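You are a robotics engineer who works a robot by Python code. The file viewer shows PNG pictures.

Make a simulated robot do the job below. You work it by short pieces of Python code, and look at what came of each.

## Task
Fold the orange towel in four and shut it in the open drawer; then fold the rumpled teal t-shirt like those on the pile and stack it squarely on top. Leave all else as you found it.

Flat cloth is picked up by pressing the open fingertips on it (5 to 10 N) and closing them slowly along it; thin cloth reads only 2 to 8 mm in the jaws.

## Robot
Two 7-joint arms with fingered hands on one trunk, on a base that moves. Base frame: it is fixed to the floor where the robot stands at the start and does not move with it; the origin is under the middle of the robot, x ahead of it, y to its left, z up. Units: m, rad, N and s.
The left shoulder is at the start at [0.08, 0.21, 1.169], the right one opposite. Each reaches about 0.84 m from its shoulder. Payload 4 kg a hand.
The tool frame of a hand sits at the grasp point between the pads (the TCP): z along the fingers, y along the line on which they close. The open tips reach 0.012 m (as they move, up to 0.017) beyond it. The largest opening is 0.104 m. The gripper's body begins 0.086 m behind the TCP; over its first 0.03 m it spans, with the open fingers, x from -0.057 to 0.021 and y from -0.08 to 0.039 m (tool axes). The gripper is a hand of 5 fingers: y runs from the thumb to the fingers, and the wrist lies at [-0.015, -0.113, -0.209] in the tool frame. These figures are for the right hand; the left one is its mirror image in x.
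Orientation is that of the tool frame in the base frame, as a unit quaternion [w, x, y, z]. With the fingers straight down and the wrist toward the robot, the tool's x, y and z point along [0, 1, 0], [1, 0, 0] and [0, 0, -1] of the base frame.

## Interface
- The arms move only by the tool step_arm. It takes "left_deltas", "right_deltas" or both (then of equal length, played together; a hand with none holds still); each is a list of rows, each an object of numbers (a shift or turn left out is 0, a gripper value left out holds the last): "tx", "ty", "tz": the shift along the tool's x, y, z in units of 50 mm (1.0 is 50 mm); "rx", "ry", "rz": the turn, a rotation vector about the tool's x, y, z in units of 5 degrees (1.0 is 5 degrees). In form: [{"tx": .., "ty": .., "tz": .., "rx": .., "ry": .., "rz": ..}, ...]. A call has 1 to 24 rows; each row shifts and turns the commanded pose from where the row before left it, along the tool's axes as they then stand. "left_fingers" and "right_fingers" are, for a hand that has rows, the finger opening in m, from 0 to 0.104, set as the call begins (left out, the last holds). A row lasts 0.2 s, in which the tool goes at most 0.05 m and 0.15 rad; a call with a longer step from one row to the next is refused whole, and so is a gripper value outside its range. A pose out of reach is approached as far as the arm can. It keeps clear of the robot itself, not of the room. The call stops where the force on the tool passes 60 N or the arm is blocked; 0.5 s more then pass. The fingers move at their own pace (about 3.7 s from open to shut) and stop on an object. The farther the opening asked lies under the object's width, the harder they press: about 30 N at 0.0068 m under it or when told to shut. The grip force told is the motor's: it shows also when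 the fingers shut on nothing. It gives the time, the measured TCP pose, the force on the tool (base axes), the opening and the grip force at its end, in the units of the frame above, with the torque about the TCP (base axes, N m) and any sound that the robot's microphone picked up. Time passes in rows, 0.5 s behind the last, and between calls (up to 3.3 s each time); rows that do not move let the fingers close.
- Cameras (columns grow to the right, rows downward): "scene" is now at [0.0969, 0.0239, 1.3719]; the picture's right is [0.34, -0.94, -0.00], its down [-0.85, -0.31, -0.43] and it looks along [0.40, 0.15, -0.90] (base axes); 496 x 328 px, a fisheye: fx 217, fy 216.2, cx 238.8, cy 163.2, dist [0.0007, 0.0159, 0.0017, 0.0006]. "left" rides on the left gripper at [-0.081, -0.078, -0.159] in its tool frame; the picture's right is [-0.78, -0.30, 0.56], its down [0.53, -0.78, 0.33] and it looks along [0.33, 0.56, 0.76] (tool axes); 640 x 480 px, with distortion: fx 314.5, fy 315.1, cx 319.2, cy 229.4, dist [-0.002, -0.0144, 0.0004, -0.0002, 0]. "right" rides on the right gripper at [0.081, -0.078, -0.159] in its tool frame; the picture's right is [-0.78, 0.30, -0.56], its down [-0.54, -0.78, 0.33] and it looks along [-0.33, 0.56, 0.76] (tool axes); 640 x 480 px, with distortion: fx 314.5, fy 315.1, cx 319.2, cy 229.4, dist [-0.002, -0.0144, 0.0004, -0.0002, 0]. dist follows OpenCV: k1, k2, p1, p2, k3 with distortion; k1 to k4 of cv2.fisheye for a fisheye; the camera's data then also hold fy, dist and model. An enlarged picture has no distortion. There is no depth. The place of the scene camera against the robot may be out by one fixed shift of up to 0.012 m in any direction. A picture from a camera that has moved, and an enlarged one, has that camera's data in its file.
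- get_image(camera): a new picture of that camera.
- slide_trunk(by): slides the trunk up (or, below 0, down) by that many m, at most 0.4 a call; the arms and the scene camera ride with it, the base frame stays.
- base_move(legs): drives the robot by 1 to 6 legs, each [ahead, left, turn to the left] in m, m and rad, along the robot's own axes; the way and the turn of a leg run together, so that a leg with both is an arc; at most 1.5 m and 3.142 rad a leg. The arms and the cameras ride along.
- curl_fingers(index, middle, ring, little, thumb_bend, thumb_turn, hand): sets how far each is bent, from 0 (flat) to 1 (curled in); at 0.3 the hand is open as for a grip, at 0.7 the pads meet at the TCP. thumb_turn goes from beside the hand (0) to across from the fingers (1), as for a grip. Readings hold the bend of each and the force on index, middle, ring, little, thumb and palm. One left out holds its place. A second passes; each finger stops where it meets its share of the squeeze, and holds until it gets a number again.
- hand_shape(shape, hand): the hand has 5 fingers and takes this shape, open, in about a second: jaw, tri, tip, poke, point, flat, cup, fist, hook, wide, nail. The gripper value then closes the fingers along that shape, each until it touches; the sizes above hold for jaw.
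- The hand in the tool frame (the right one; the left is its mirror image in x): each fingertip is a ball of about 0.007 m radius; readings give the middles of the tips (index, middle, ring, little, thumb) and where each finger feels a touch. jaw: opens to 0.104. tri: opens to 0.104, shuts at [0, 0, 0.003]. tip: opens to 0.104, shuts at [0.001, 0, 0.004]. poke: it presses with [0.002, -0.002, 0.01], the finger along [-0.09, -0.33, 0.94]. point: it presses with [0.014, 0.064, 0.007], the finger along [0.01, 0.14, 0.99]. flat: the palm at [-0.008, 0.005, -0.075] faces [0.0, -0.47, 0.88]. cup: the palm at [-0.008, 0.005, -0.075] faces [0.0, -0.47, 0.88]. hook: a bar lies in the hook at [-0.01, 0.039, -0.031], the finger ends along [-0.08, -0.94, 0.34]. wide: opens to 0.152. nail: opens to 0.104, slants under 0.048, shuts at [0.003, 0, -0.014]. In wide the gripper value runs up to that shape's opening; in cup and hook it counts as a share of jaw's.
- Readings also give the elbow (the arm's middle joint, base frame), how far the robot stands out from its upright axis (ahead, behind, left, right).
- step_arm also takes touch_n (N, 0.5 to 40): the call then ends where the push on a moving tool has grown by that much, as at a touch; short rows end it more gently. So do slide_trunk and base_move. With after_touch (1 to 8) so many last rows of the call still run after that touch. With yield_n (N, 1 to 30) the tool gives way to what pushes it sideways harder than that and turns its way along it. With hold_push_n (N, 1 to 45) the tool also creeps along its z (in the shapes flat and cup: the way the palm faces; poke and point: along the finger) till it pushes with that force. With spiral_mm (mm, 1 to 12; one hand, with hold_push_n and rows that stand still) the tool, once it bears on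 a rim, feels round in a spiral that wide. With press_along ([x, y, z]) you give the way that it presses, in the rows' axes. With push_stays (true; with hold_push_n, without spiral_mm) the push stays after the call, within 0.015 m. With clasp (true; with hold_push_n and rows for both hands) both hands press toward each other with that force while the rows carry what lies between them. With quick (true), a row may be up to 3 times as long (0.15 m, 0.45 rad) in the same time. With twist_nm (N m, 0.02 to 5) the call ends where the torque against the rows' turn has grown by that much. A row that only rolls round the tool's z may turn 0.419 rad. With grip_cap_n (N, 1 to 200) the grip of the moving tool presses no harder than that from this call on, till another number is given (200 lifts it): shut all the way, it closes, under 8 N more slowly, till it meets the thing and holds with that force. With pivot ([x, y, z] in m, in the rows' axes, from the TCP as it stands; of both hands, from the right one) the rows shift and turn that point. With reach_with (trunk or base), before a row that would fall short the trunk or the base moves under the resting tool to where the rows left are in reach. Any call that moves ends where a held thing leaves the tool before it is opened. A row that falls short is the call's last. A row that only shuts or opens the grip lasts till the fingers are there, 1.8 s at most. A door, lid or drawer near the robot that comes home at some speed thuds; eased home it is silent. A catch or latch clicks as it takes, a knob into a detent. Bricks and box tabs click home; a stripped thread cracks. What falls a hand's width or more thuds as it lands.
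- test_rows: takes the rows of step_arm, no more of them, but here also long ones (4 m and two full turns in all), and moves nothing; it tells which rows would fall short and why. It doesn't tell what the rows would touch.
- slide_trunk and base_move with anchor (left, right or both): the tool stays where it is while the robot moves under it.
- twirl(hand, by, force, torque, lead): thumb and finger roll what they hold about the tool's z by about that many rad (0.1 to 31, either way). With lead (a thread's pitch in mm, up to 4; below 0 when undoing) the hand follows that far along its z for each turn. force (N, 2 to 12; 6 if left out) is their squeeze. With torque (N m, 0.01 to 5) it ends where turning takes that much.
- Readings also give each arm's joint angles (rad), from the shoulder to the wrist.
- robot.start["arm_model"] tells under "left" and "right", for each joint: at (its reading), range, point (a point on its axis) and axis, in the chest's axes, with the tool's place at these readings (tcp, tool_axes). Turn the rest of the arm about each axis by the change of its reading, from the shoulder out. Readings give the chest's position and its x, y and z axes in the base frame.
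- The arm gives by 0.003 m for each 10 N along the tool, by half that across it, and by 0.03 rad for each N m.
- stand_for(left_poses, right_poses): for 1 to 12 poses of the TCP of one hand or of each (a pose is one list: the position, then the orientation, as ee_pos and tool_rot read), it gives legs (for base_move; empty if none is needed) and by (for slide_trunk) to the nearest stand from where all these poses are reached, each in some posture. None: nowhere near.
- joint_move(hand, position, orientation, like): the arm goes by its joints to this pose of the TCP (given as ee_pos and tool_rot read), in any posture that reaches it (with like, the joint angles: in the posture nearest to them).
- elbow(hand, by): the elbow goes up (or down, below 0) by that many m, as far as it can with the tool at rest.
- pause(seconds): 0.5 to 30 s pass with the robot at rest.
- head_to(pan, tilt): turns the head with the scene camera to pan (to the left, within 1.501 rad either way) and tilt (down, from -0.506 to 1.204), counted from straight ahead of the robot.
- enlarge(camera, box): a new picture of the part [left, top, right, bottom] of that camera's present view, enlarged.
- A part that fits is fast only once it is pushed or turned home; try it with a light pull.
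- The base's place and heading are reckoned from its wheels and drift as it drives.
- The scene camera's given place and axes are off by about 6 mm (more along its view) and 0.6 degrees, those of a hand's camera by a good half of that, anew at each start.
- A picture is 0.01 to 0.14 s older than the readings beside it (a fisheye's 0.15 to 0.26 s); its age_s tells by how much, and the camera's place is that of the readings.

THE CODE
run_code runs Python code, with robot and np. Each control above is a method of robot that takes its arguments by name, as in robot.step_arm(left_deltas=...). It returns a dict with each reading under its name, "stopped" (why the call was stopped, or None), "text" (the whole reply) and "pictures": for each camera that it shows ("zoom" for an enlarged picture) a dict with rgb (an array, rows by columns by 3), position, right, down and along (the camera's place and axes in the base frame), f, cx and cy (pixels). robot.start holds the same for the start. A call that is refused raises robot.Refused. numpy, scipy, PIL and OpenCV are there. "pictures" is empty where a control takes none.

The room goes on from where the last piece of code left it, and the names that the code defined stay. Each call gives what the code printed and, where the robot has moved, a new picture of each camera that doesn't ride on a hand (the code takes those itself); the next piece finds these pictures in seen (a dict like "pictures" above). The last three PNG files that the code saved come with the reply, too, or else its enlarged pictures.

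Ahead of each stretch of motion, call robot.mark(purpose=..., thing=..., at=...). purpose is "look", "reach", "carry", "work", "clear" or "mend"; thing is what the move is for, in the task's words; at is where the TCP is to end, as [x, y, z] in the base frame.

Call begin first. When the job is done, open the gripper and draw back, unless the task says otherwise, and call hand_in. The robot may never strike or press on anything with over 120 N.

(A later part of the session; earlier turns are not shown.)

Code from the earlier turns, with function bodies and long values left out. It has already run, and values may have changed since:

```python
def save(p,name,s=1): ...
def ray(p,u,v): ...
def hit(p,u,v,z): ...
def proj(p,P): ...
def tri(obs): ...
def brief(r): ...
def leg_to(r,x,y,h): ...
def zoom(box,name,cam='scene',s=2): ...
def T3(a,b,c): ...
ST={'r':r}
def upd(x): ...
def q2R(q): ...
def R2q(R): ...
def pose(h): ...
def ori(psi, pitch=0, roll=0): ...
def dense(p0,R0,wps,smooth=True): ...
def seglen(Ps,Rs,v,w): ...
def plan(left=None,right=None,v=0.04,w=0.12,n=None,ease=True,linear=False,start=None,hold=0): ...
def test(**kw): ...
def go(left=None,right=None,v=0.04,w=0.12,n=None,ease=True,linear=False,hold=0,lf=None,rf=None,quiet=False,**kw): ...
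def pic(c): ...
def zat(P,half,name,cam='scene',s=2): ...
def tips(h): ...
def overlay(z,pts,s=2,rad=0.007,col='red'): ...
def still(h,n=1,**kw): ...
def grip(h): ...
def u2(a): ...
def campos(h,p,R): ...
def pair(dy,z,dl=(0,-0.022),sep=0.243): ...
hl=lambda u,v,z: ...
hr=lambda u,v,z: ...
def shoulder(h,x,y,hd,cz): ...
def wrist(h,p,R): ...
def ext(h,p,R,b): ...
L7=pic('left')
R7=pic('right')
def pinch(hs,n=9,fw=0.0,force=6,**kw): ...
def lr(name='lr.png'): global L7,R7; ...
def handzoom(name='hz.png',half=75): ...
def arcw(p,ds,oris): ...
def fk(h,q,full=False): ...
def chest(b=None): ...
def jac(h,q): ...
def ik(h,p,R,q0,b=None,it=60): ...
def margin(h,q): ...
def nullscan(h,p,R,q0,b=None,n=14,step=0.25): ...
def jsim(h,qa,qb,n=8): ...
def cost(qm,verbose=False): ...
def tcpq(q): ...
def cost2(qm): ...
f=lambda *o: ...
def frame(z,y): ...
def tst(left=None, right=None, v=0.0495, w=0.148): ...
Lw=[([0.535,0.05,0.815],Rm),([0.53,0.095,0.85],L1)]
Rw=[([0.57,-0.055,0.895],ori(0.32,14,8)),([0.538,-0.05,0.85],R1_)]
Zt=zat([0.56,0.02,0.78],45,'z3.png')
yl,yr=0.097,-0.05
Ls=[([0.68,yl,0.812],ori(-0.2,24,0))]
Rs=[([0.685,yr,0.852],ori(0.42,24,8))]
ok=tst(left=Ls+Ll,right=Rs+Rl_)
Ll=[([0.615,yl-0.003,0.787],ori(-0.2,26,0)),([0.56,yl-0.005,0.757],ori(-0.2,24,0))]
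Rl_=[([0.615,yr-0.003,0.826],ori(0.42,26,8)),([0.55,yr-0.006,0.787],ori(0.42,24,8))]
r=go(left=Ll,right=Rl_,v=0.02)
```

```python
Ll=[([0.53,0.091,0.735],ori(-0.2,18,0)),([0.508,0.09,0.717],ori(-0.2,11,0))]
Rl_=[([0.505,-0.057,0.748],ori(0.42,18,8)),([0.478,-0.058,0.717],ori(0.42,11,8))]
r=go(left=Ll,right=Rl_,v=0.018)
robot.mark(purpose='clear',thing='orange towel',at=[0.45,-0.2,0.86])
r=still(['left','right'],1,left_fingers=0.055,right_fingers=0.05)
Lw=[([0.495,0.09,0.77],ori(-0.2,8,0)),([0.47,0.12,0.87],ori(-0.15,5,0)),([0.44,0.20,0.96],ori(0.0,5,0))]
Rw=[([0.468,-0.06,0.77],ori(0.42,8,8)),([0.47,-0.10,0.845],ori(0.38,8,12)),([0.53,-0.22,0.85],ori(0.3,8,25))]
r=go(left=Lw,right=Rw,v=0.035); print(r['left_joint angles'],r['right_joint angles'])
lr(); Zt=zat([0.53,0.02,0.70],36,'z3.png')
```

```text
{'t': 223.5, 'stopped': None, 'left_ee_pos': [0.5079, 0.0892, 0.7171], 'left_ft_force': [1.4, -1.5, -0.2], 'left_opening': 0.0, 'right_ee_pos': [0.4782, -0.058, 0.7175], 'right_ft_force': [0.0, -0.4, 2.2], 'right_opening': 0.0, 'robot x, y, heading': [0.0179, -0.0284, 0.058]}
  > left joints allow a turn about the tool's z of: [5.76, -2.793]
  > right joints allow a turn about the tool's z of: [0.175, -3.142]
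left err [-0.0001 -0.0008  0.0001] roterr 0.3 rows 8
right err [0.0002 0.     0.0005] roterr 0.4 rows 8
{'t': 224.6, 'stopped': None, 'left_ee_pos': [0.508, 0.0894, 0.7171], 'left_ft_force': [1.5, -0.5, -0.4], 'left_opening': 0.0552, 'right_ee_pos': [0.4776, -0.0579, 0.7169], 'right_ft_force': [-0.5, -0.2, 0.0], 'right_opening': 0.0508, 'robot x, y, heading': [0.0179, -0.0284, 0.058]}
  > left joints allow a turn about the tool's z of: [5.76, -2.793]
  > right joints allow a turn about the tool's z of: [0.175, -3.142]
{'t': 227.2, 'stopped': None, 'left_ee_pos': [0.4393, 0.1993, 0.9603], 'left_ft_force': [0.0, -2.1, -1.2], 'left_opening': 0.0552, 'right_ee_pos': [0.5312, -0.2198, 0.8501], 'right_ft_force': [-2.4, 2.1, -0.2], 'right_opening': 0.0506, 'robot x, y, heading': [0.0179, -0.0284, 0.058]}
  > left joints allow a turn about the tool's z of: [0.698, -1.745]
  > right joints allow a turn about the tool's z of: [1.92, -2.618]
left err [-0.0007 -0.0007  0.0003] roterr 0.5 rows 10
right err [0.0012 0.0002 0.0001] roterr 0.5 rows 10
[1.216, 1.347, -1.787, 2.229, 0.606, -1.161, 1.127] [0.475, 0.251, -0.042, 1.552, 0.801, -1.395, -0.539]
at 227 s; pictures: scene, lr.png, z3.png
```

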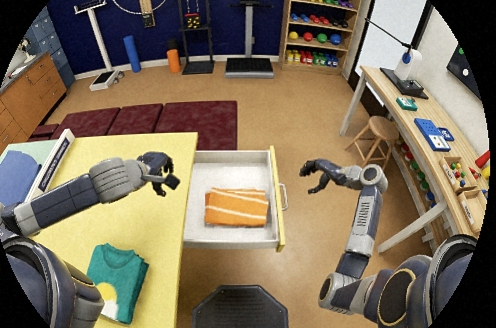

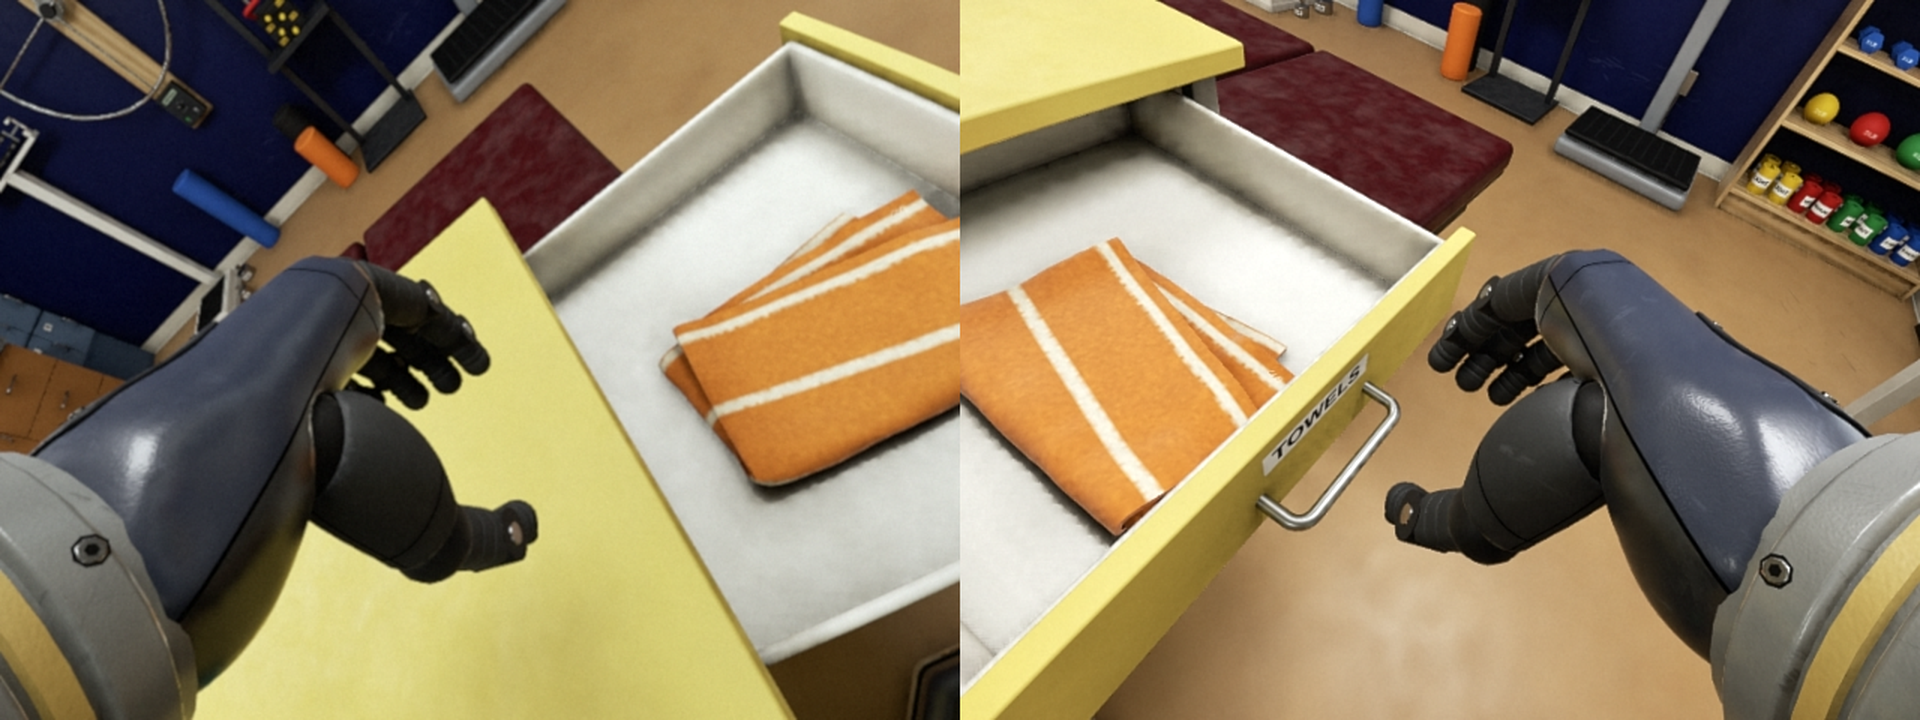

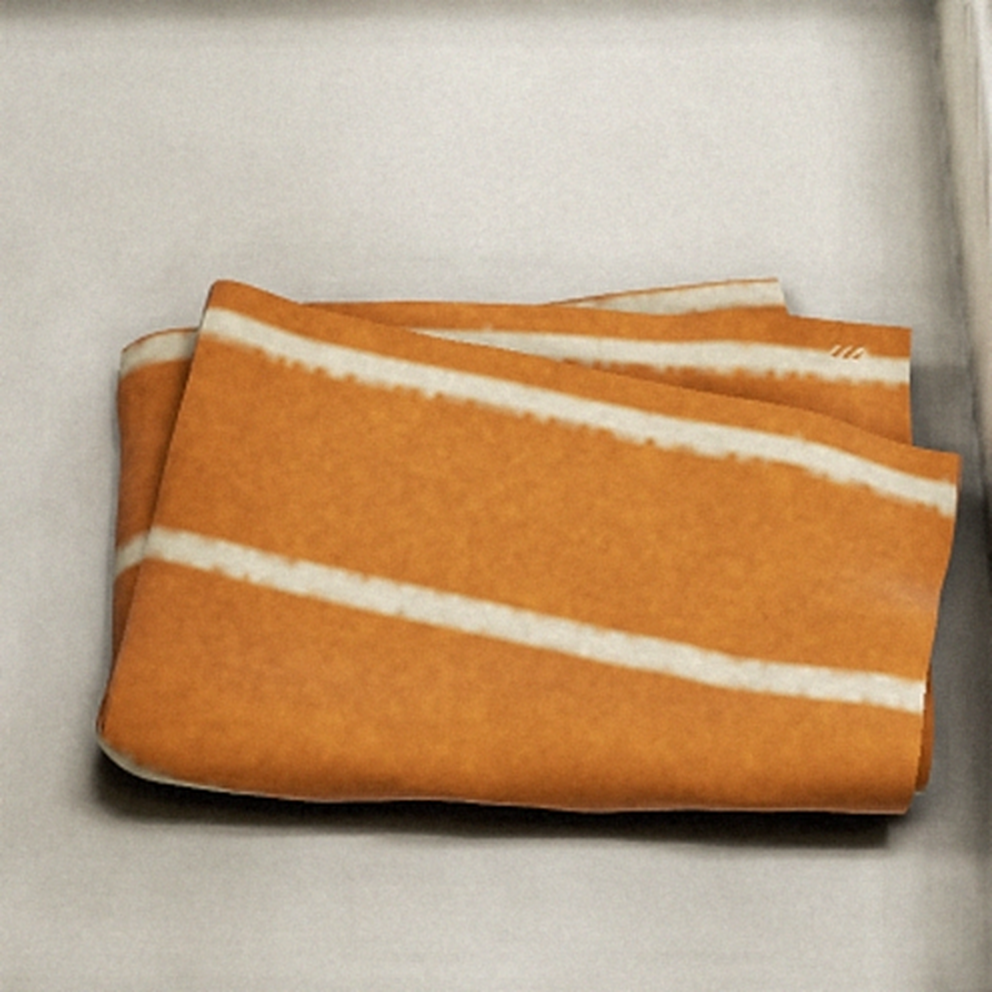

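```python
for n,(u,v,z) in dict(c1=(778,278,.687),c3=(912,327,.695),c4=(962,453,.70),spN=(908,812,.70),spF=(100,735,.695),FRtop=(220,281,.705),FRbot=(122,348,.692),s4N=(922,695,.705),s4F=(152,540,.705)).items(): print(n,hit(Zt,u/2,v/2,z).round(3))
ZR=zoom([0,140,240,370],'z2.png','right',1.6)
```

```text
c1 [ 0.612 -0.059  0.687]
c3 [ 0.592 -0.1    0.695]
c4 [ 0.547 -0.113  0.7  ]
spN [ 0.436 -0.095  0.7  ]
spF [0.447 0.129 0.695]
FRtop [0.59  0.113 0.705]
FRbot [0.572 0.142 0.692]
s4N [ 0.468 -0.099  0.705]
s4F [0.502 0.121 0.705]
at 227 s; pictures: z2.png
```

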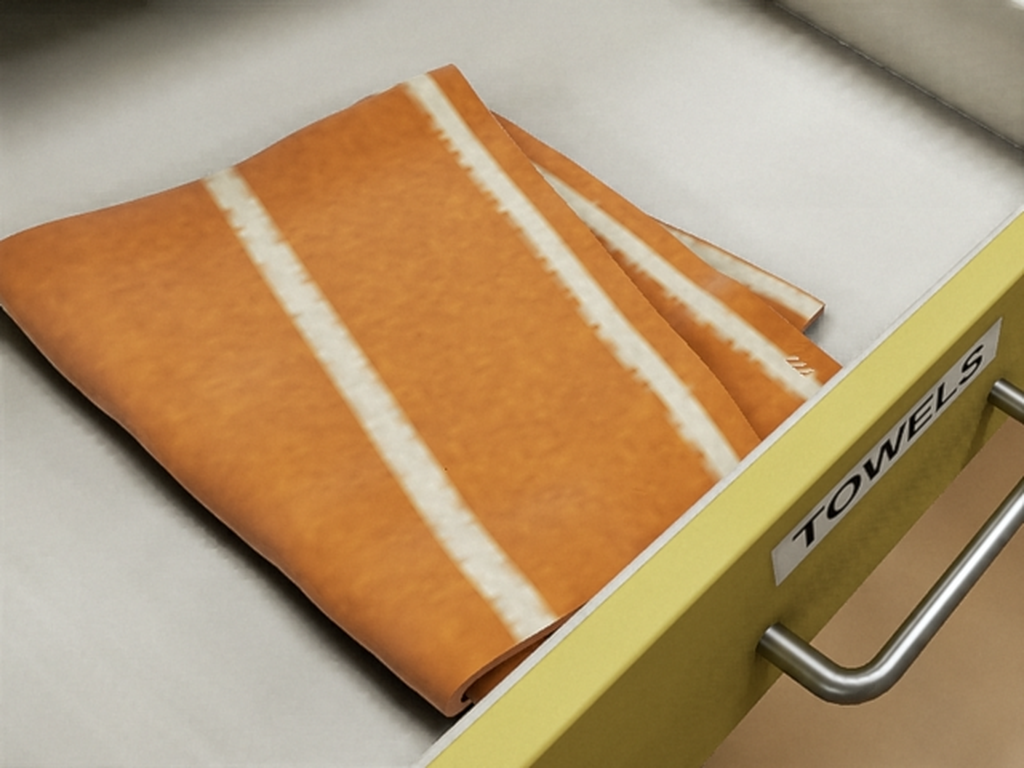

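```python
psR=0.22; RgR=ori(psR,2,0); gR=np.array([0.527,-0.068,0.725])
Rw=[([0.525,-0.11,0.82],ori(0.25,4,8)),(gR+[0,0,0.04],RgR),(gR,RgR)]
robot.mark(purpose='mend',thing='orange towel',at=[0.527,-0.068,0.707])
r=go(right=Rw,rf=0.03,v=0.035)
r=go(right=[(gR-[0,0,0.03],RgR)],v=0.005,ease=False,touch_n=5); print(tips('right').round(4))
a=zat(pose('right')[0],100,'z1.png','right',1.4)
```

```text
{'t': 229.8, 'stopped': None, 'left_ee_pos': [0.4397, 0.1997, 0.9601], 'left_ft_force': [-0.3, -1.8, -1.6], 'left_opening': 0.0552, 'right_ee_pos': [0.5277, -0.0683, 0.7252], 'right_ft_force': [-1.5, 1.0, 0.4], 'right_opening': 0.0292, 'robot x, y, heading': [0.0179, -0.0284, 0.058]}
  > right joints allow a turn about the tool's z of: [2.269, -2.269]
right err [ 0.0007 -0.0003  0.0002] roterr 0.5 rows 8
{'t': 231.6, 'stopped': "stopped in row 7 (right hand): the force on the tool changed by as much as was asked; the commanded pose now lies on the row's line, as far along as the tool got", 'left_ee_pos': [0.4397, 0.1997, 0.96], 'left_ft_force': [0.0, -0.7, -1.3], 'left_opening': 0.0552, 'right_ee_pos': [0.5287, -0.0679, 0.7078], 'right_ft_force': [-3.1, 1.4, 4.4], 'right_opening': 0.0301, 'robot x, y, heading': [0.0179, -0.0284, 0.058]}
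  > right joints allow a turn about the tool's z of: [2.094, -2.269]
  > stopped in row 7 (right hand): the force on the tool changed by as much as was asked; the commanded pose now lies on the row's line, as far along as the tool got
right err [0.0017 0.0001 0.0128] roterr 0.2 rows 7
[[ 0.5477 -0.057   0.7044]
 [ 0.5529 -0.074   0.7055]
 [ 0.5562 -0.0897  0.7092]
 [ 0.562  -0.1035  0.7199]
 [ 0.5063 -0.0728  0.7043]]
at 232 s; pictures: scene, z1.png
```

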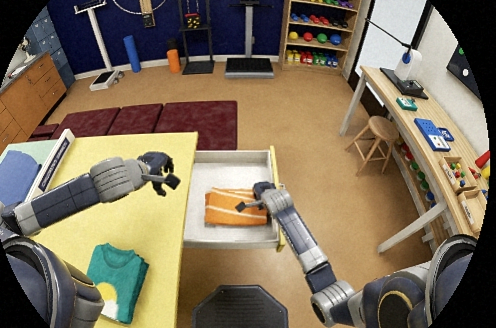

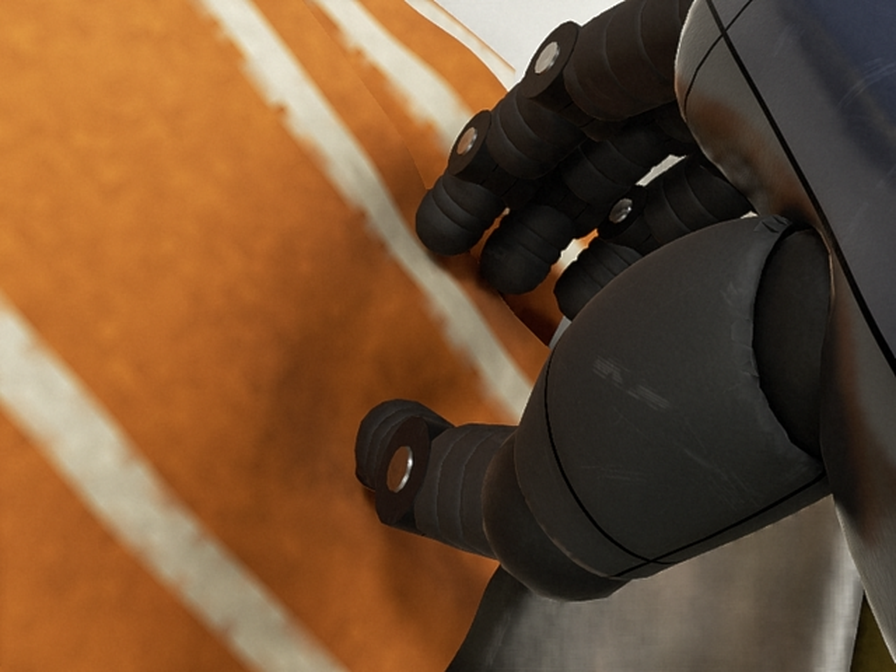

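```python
pr,Rr=pose('right')
r=go(right=[(pr+[0.006,0.001,0.0008],Rr)],n=5,ease=False,hold=3,rf=0.0); grip('right')
a=zat(pose('right')[0],100,'z1.png','right',1.3)
r=go(right=[(pr+[0.018,0.005,0.014],Rr),(pr+[0.036,0.011,0.014],Rr)],v=0.01)
a=zat(pose('right')[0],130,'z2.png','right',1.3); ZL=zat([0.55,-0.02,0.70],100,'z3.png','left',1.3)
```

```text
{'t': 233.7, 'stopped': None, 'left_ee_pos': [0.4395, 0.2001, 0.9601], 'left_ft_force': [0.2, -0.8, -1.2], 'left_opening': 0.0552, 'right_ee_pos': [0.5338, -0.0655, 0.7086], 'right_ft_force': [-1.2, 4.7, 2.2], 'right_opening': 0.0, 'robot x, y, heading': [0.0179, -0.0283, 0.058]}
  > right joints allow a turn about the tool's z of: [2.094, -2.094]
right err [-0.0009  0.0014  0.    ] roterr 0.6 rows 8
right open 0.0 force 29.9 [0.0, 0.0, 0.1, 4.8, 0.0, 0.0] tips [[0.0061, 0.0054, 0.0039], [-0.0083, 0.0047, 0.0049], [-0.0275, -0.0001, 0.0004], [-0.041, 0.0025, -0.0119], [0.0017, -0.0099, 0.0038]]
{'t': 235.5, 'stopped': None, 'left_ee_pos': [0.4396, 0.1997, 0.9602], 'left_ft_force': [0.0, -0.8, -1.5], 'left_opening': 0.0552, 'right_ee_pos': [0.5646, -0.0593, 0.7212], 'right_ft_force': [-3.5, -0.4, -2.2], 'right_opening': 0.0, 'robot x, y, heading': [0.0179, -0.0284, 0.058]}
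  > right joints allow a turn about the tool's z of: [1.745, -1.92]
right err [-0.0001 -0.0024 -0.0006] roterr 0.7 rows 6
at 235 s; pictures: scene, z1.png, z2.png, z3.png
```

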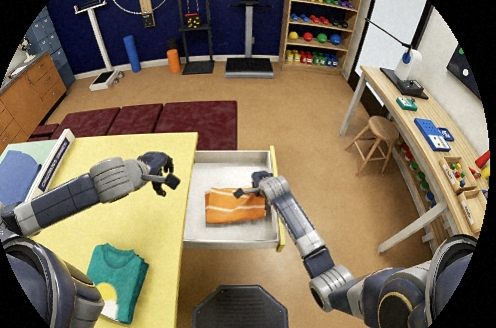

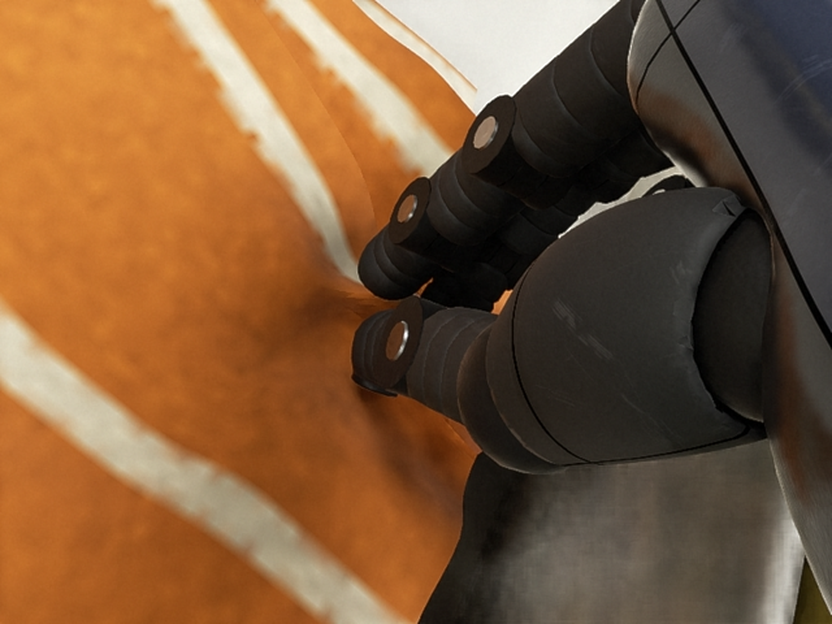

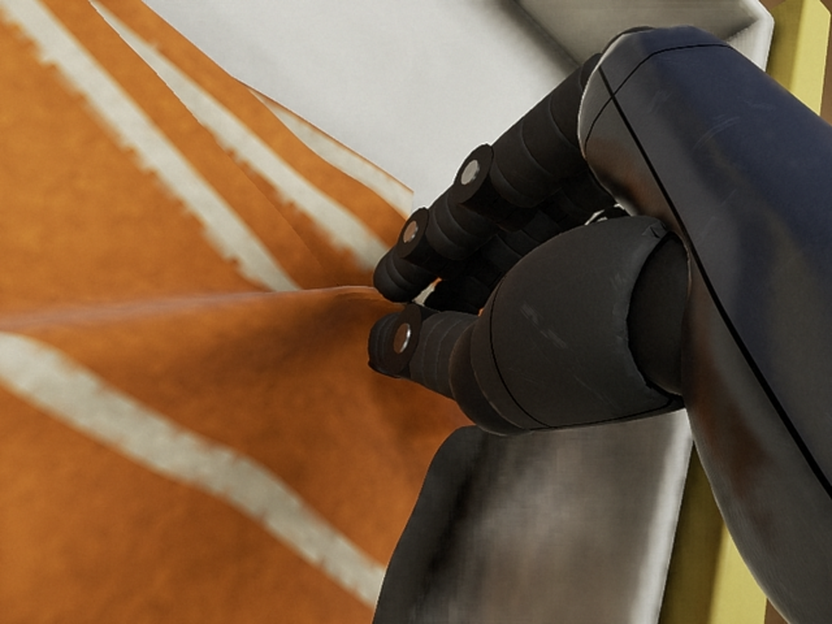

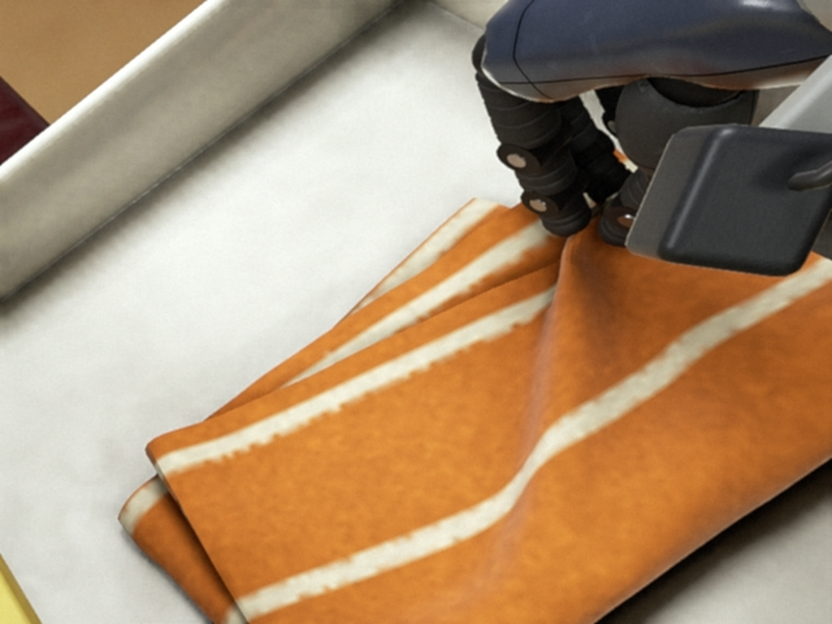

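```python
h3=lambda u,v,z: hit(ZL,u/1.3,v/1.3,z).round(3)
print('c1',h3(475,198,.687),'L3 edge',h3(520,204,.695),h3(345,320,.695),'top edge',h3(400,320,.70),'FRtop',h3(147,447,.705),'FRbot',h3(118,515,.692),'spine',h3(830,478,.70),h3(600,622,.70),'s4',h3(825,268,.707))
```

```text
c1 [ 0.615 -0.049  0.687] L3 edge [ 0.596 -0.054  0.695] [0.592 0.022 0.695] top edge [0.575 0.009 0.7  ] FRtop [0.583 0.119 0.705] FRbot [0.568 0.146 0.692] spine [ 0.45  -0.043  0.7  ] [0.44  0.033 0.7  ] s4 [ 0.507 -0.088  0.707]
at 235 s; pictures: none, as the robot has not moved
```

```python
pr,Rr=pose('right')
r=go(right=[(pr+[0.012,0.005,-0.003],Rr)],v=0.008)
robot.mark(purpose='clear',thing='orange towel',at=[0.57,-0.23,0.83])
r=still('right',1,right_fingers=0.035)
pr,Rr=pose('right')
r=go(right=[(pr+[0.004,0,0.045],Rr),([0.575,-0.12,0.825],ori(0.22,6,15)),([0.57,-0.235,0.81],ori(0.2,8,35))],v=0.035)
lr(); Zt=zat([0.53,0.02,0.70],36,'z3.png')
```

```text
{'t': 236.6, 'stopped': None, 'left_ee_pos': [0.4397, 0.1997, 0.9602], 'left_ft_force': [0.0, -0.9, -1.4], 'left_opening': 0.0552, 'right_ee_pos': [0.5769, -0.0542, 0.7181], 'right_ft_force': [-2.4, -1.5, -1.6], 'right_opening': 0.0, 'robot x, y, heading': [0.0179, -0.0284, 0.058]}
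  > right joints allow a turn about the tool's z of: [1.745, -1.745]
right err [ 0.0003  0.0001 -0.0001] roterr 0.0 rows 4
{'t': 237.7, 'stopped': None, 'left_ee_pos': [0.4397, 0.1997, 0.9601], 'left_ft_force': [0.1, -0.7, -1.5], 'left_opening': 0.0552, 'right_ee_pos': [0.5769, -0.0543, 0.7181], 'right_ft_force': [-2.2, -1.4, -1.6], 'right_opening': 0.034, 'robot x, y, heading': [0.0179, -0.0284, 0.058]}
  > right joints allow a turn about the tool's z of: [1.745, -1.745]
{'t': 240.2, 'stopped': None, 'left_ee_pos': [0.4396, 0.1993, 0.9603], 'left_ft_force': [-0.1, -0.3, -1.3], 'left_opening': 0.0552, 'right_ee_pos': [0.5698, -0.2346, 0.8103], 'right_ft_force': [-0.2, 2.2, 0.0], 'right_opening': 0.0338, 'robot x, y, heading': [0.0179, -0.0284, 0.058]}
  > right joints allow a turn about the tool's z of: [2.967, -1.222]
right err [-0.0002  0.0004  0.0003] roterr 0.3 rows 9
at 240 s; pictures: scene, lr.png, z3.png
```

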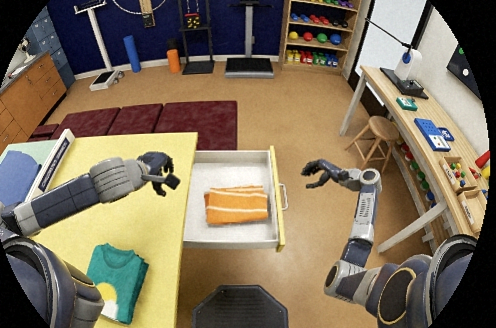

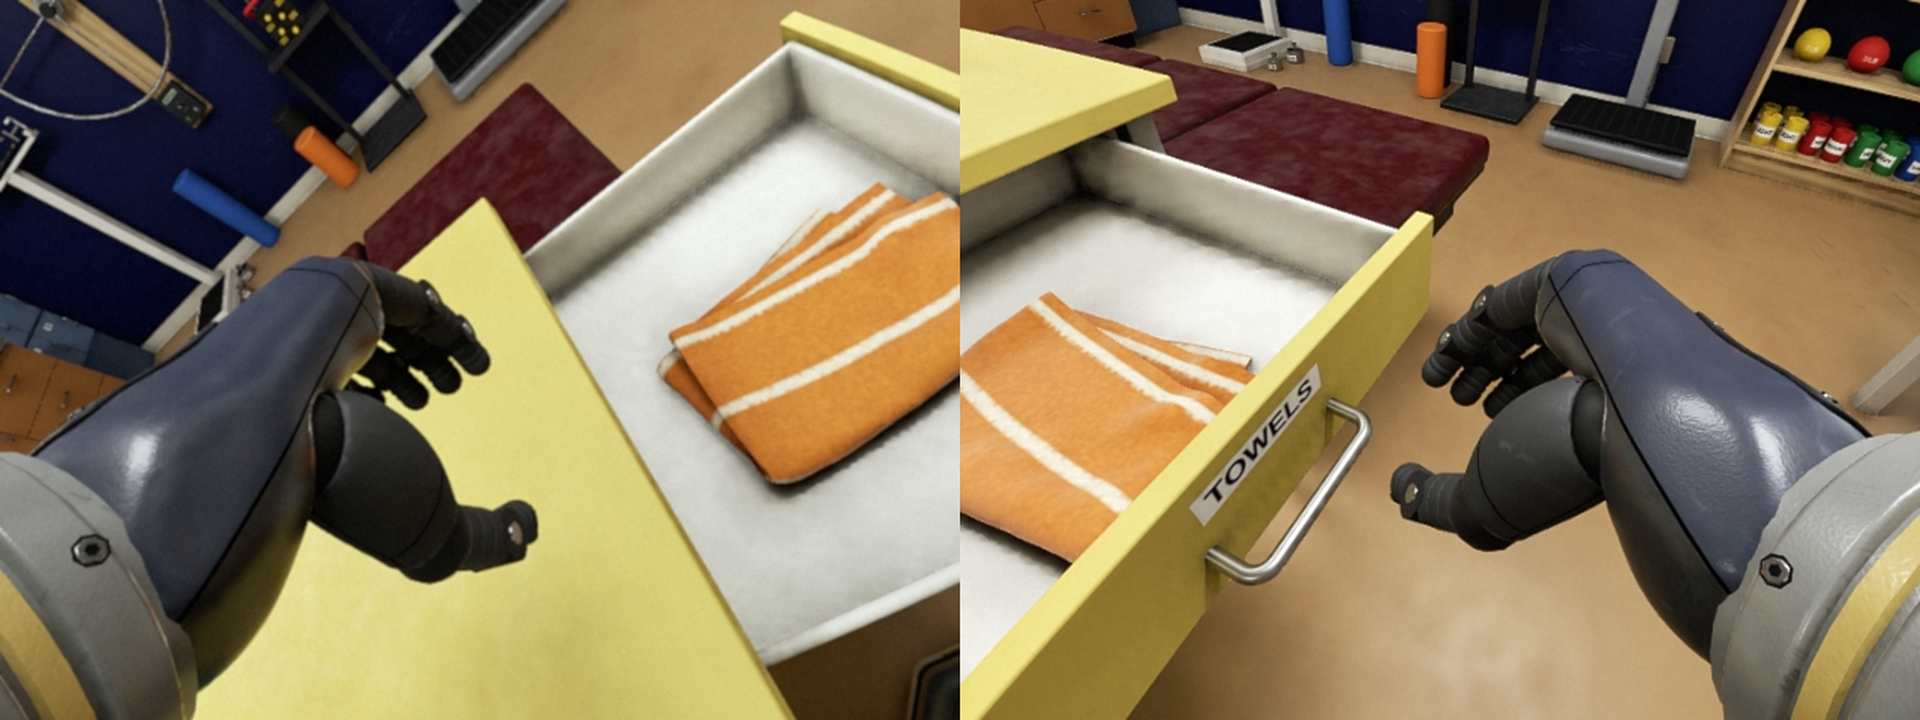

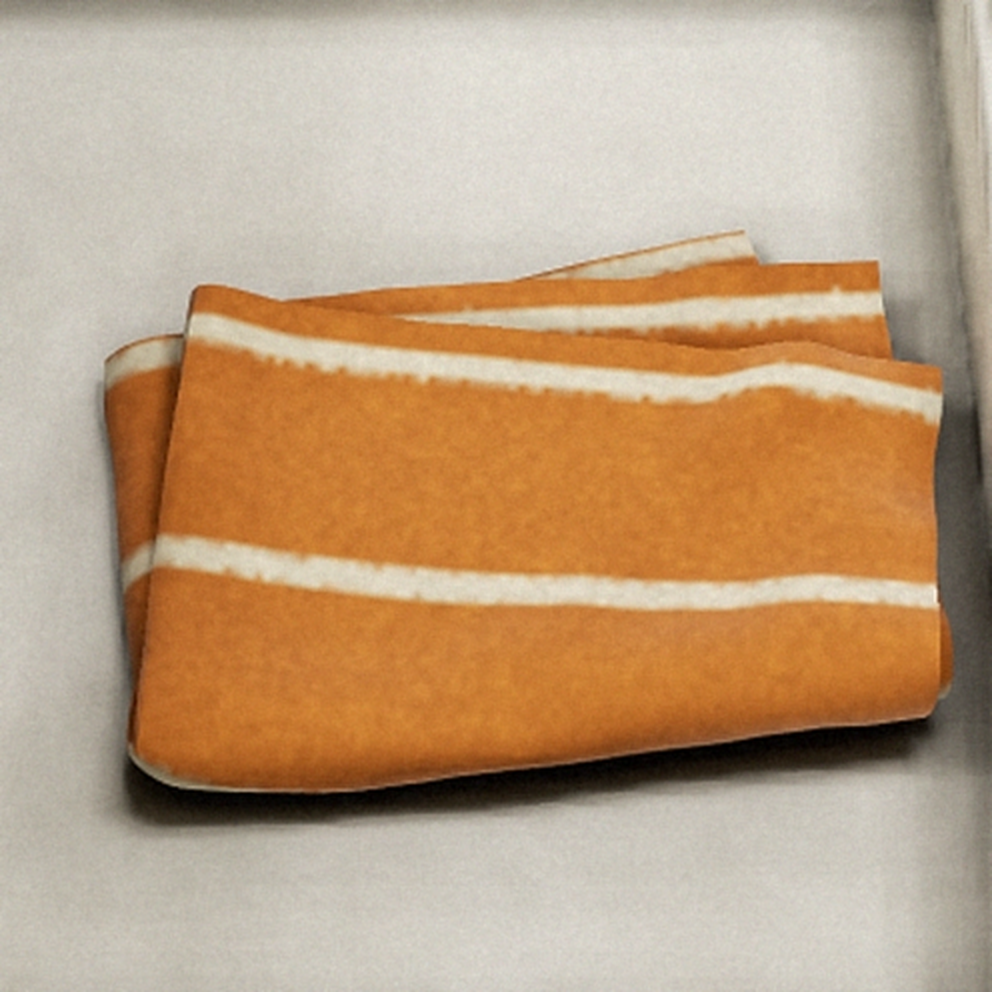

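```python
for n,(u,v,z) in dict(c1=(745,231,.687),c3=(878,261,.693),c4=(942,366,.70),e4=(937,590,.70),inner=(952,660,.70),spN=(935,712,.70),spF=(135,755,.695),FRtop=(198,287,.705),FRbot=(105,358,.692),b=(760,262,.687),wall=(960,250,.682),wall2=(985,800,.682)).items(): print(n,hit(Zt,u/2,v/2,z).round(3))
print(hl(819,208,.687),hl(881,183,.693),hl(937,193,.70),'wall',hl(803,118,.682),hl(955,203,.682))
ZL=zoom([480,80,640,200],'z1.png','left',1.5)
```

```text
c1 [ 0.629 -0.048  0.687]
c3 [ 0.617 -0.089  0.693]
c4 [ 0.576 -0.108  0.7  ]
e4 [ 0.502 -0.104  0.7  ]
inner [ 0.481 -0.108  0.7  ]
spN [ 0.465 -0.103  0.7  ]
spF [0.442 0.118 0.695]
FRtop [0.588 0.12  0.705]
FRbot [0.569 0.147 0.692]
b [ 0.618 -0.053  0.687]
wall [ 0.629 -0.117  0.682]
wall2 [ 0.448 -0.118  0.682]
[ 0.624 -0.045  0.687] [ 0.607 -0.087  0.693] [ 0.569 -0.101  0.7  ] wall [ 0.727 -0.101  0.682] [ 0.563 -0.112  0.682]
at 240 s; pictures: z1.png
```

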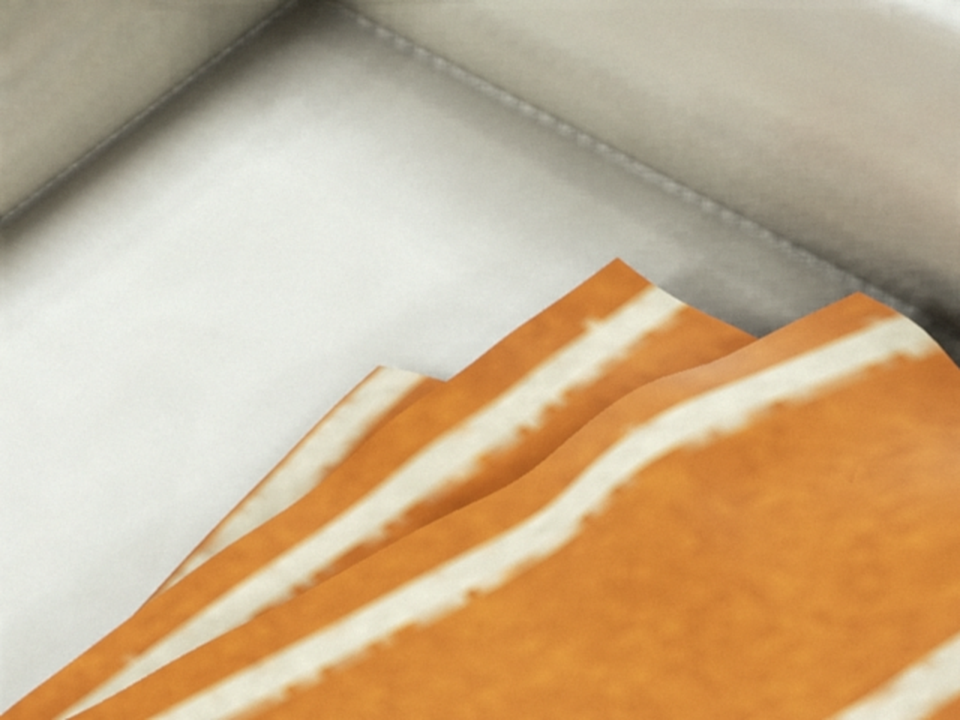

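```python
RgL=ori(0.06,0,0); gL=np.array([0.543,-0.081,0.73])
Lw=[([0.51,0.0,0.88],ori(0.04,2,0)),(gL+[0,0.003,0.06],RgL),(gL,RgL)]
Rw=[([0.585,-0.29,0.78],ori(0.2,8,38)),([0.585,-0.305,0.745],ori(0.2,8,40)),([0.585,-0.305,0.735],ori(0.2,8,40))]
t=test(left=Lw,right=Rw)
if 'every row is in reach' in t['text']:
    robot.mark(purpose='mend',thing='orange towel',at=[0.543,-0.081,0.705])
    r=go(left=Lw,right=Rw,lf=0.046,rf=0.006); print(r['left_joint angles'])
    a=zat(pose('left')[0]-[0,0,0.02],110,'z1.png','left',1.5)
```

```text
12 rows: every row is in reach
left fingertips at the last pose, as now bent (base frame): [[0.577, -0.085, 0.725], [0.576, -0.068, 0.725], [0.575, -0.051, 0.728], [0.577, -0.036, 0.741], [0.506, -0.084, 0.727]]
right fingertips at the last pose, as now bent (base frame): [[0.606, -0.293, 0.739], [0.611, -0.305, 0.728], [0.615, -0.32, 0.721], [0.621, -0.339, 0.72], [0.56, -0.308, 0.729]]
{'t': 243.7, 'stopped': None, 'left_ee_pos': [0.5425, -0.0821, 0.7299], 'left_ft_force': [-2.2, 0.6, -0.5], 'left_opening': 0.0444, 'right_ee_pos': [0.5849, -0.3046, 0.7355], 'right_ft_force': [0.7, 0.4, 0.6], 'right_opening': 0.006, 'robot x, y, heading': [0.0179, -0.0284, 0.058]}
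  > left joints allow a turn about the tool's z of: [0.873, -0.873]
  > right joints allow a turn about the tool's z of: [2.269, -0.175]
left err [-0.0005 -0.0011 -0.0001] roterr 0.3 rows 12
right err [-0.0001  0.0004  0.0005] roterr 0.3 rows 12
[-0.133, 0.941, -1.653, 0.958, 0.353, -1.045, 1.553]
at 244 s; pictures: scene, z1.png
```

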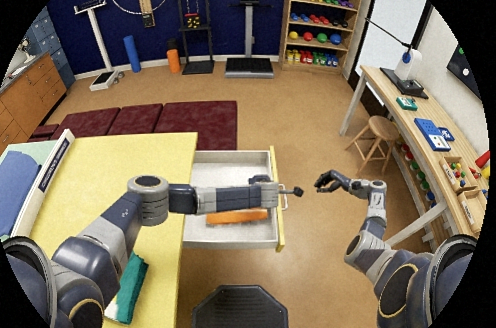

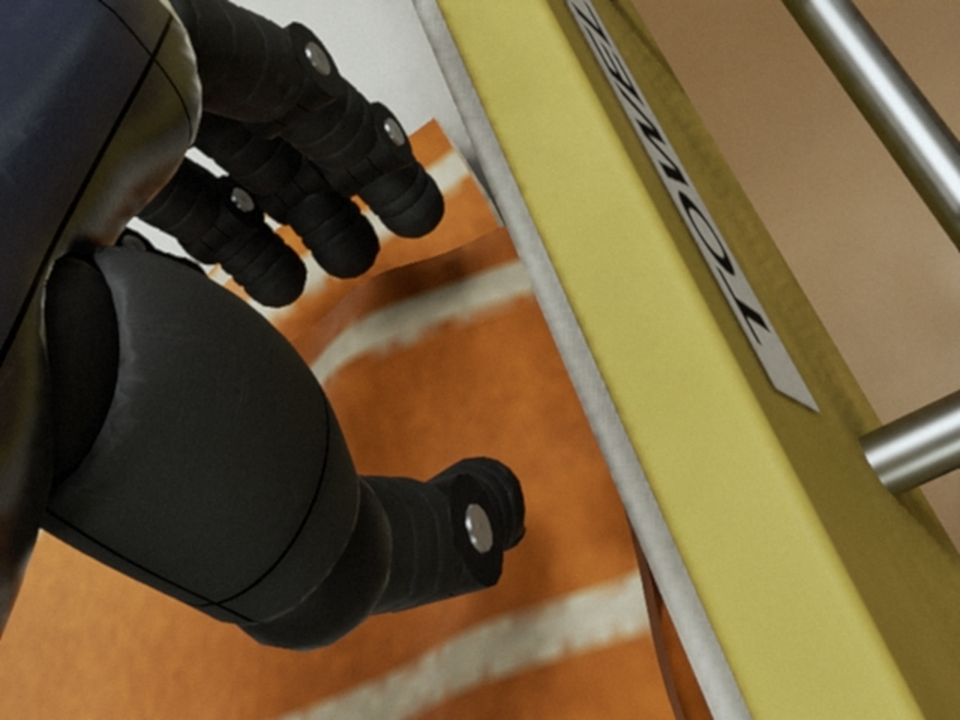

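```python
r=go(left=[(gL-[0,0,0.04],RgL)],v=0.006,ease=False,touch_n=5); print(tips('left').round(4))
r=still('left',1,left_fingers=0.0,hold_push_n=6); grip('left')
a=zat(pose('left')[0],130,'z1.png','left',1.4)
pl,Rl=pose('left')
r=go(left=[(pl+[0.002,0.003,0.022],Rl),(pl+[0.018,0.010,0.034],ori(0.14,0,0))],v=0.012); grip('left')
lr()
```

```text
{'t': 245.6, 'stopped': "stopped in row 6 (left hand): the force on the tool changed by as much as was asked; the commanded pose now lies on the row's line, as far along as the tool got", 'left_ee_pos': [0.5431, -0.0818, 0.7064], 'left_ft_force': [-0.2, 1.9, 2.9], 'left_opening': 0.0453, 'right_ee_pos': [0.5849, -0.3047, 0.7356], 'right_ft_force': [1.0, 0.4, 0.5], 'right_opening': 0.006, 'robot x, y, heading': [0.0179, -0.0284, 0.058]}
  > left joints allow a turn about the tool's z of: [0.873, -0.873]
  > stopped in row 6 (left hand): the force on the tool changed by as much as was asked; the commanded pose now lies on the row's line, as far along as the tool got
left err [ 0.0001 -0.0008  0.0164] roterr 0.4 rows 7
[[ 0.5732 -0.0854  0.7021]
 [ 0.5721 -0.0686  0.7024]
 [ 0.5716 -0.0524  0.7051]
 [ 0.573  -0.037   0.7189]
 [ 0.5119 -0.0837  0.7035]]
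{'t': 248.3, 'stopped': None, 'left_ee_pos': [0.543, -0.0808, 0.7049], 'left_ft_force': [-1.4, 2.1, 5.1], 'left_opening': 0.0, 'right_ee_pos': [0.5845, -0.3044, 0.7356], 'right_ft_force': [1.0, 0.7, 0.6], 'right_opening': 0.006, 'robot x, y, heading': [0.0179, -0.0284, 0.058]}
  > left joints allow a turn about the tool's z of: [0.698, -0.698]
left open 0.0 force 29.6 [0.1, 0.0, 0.0, 0.0, 0.0, 0.0] tips [[-0.0056, 0.0017, 0.0031], [0.0099, 0.0035, 0.0039], [0.0278, 0.0011, 0.0005], [0.0422, 0.0017, -0.0117], [-0.0012, -0.0183, 0.0035]]
{'t': 250.6, 'stopped': None, 'left_ee_pos': [0.5604, -0.0707, 0.7365], 'left_ft_force': [-1.2, 0.6, -0.4], 'left_opening': 0.0, 'right_ee_pos': [0.5848, -0.3047, 0.7353], 'right_ft_force': [0.9, 1.0, 0.0], 'right_opening': 0.006, 'robot x, y, heading': [0.0179, -0.0284, 0.058]}
  > left joints allow a turn about the tool's z of: [0.873, -0.873]
left err [-0.0006  0.0001 -0.0024] roterr 0.5 rows 6
left open 0.0 force 30.5 [0.0, 0.0, 0.1, 0.0, 0.0, 0.0] tips [[-0.0056, 0.0017, 0.0031], [0.0133, 0.002, 0.0048], [0.0284, 0.0004, -0.0008], [0.0422, 0.0017, -0.0117], [-0.0015, -0.0181, 0.003]]
at 251 s; pictures: scene, z1.png, lr.png
```

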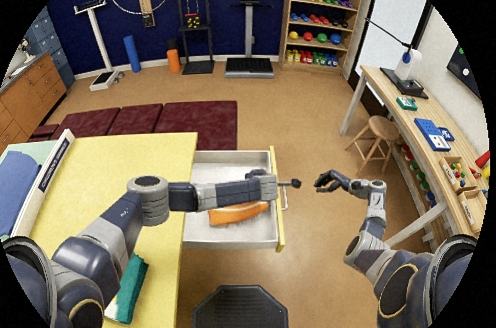

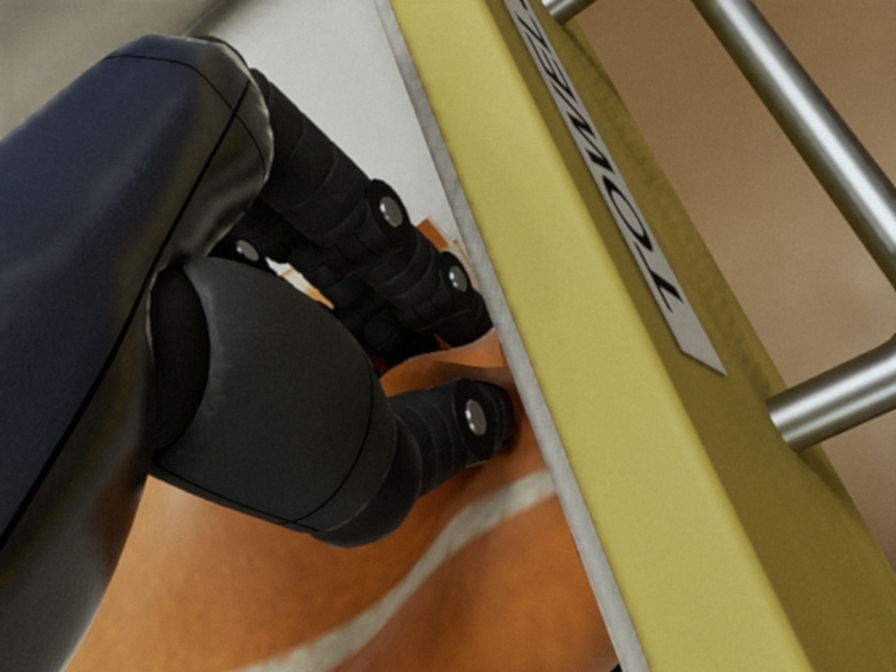

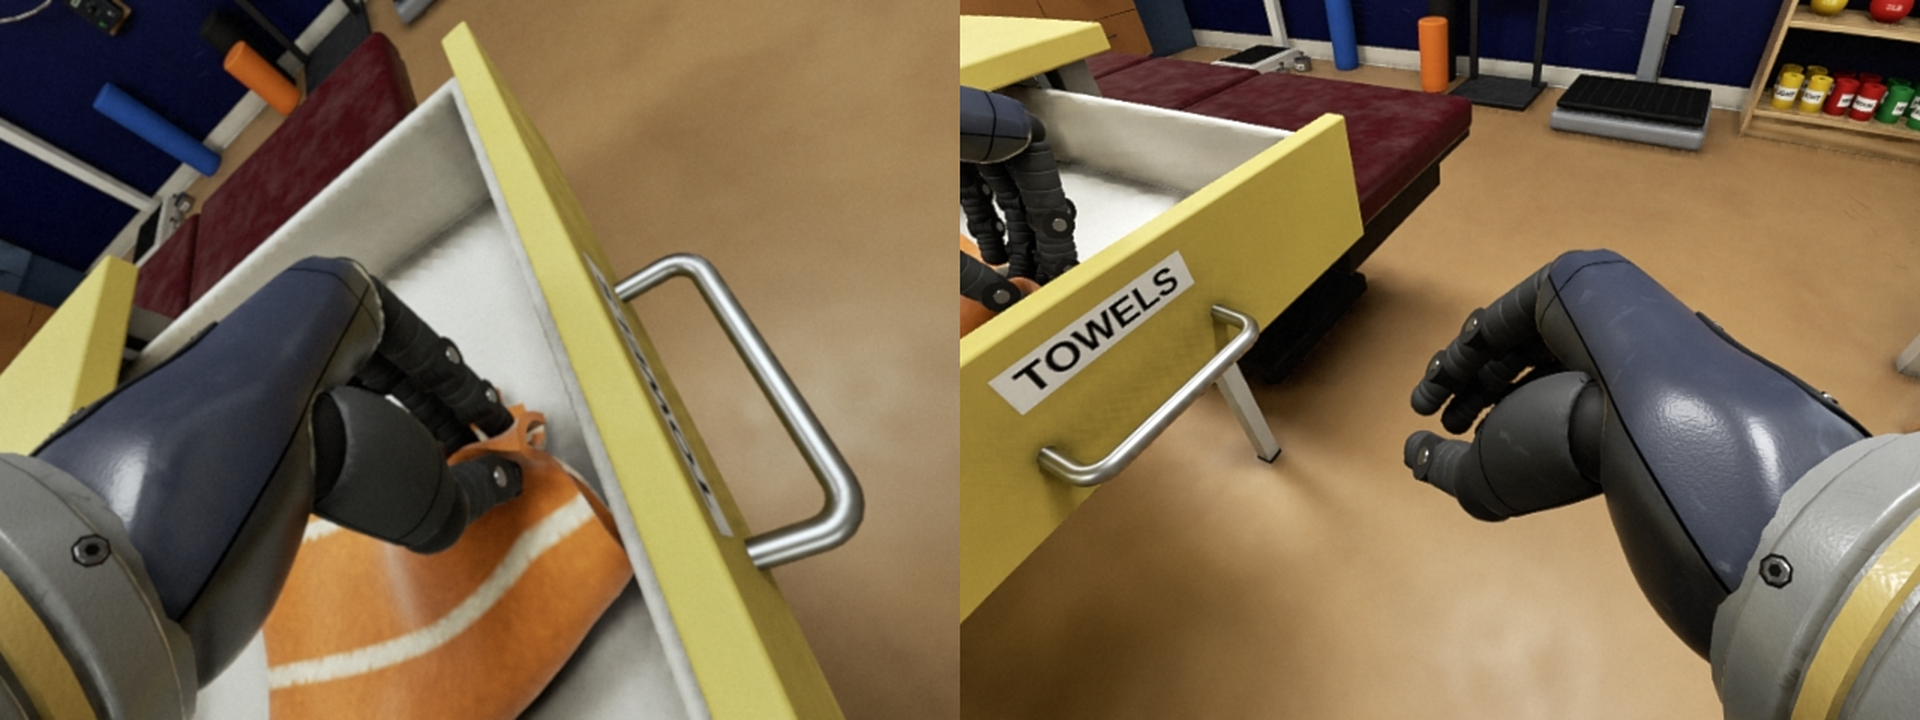

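```python
brief(ST['r'])
lr()
zat(np.array([0.55,0.0,0.70]),0.2,'z1.png',s=2)
```

```text
{'t': 250.6, 'stopped': None, 'left_ee_pos': [0.5604, -0.0707, 0.7365], 'left_ft_force': [-1.2, 0.6, -0.4], 'left_opening': 0.0, 'right_ee_pos': [0.5848, -0.3047, 0.7353], 'right_ft_force': [0.9, 1.0, 0.0], 'right_opening': 0.006, 'robot x, y, heading': [0.0179, -0.0284, 0.058]}
  > left joints allow a turn about the tool's z of: [0.873, -0.873]
Traceback (most recent call last):
  File "code97", line 3, in <module>
    zat(np.array([0.55,0.0,0.70]),0.2,'z1.png',s=2)
    ~~~^^^^^^^^^^^^^^^^^^^^^^^^^^^^^^^^^^^^^^^^^^^^
  File "code11", line 75, in zat
    return zoom(b,name,cam,s)
  File "code5", line 3, in zoom
    z=robot.enlarge(camera=cam,box=[int(b) for b in box])['pictures']['zoom']; save(z,name,s); return z
      ~~~~~~~~~~~~~^^^^^^^^^^^^^^^^^^^^^^^^^^^^^^^^^^^^^^
Refused: the box must be [left, top, right, bottom]
at 251 s; pictures: lr.png
```

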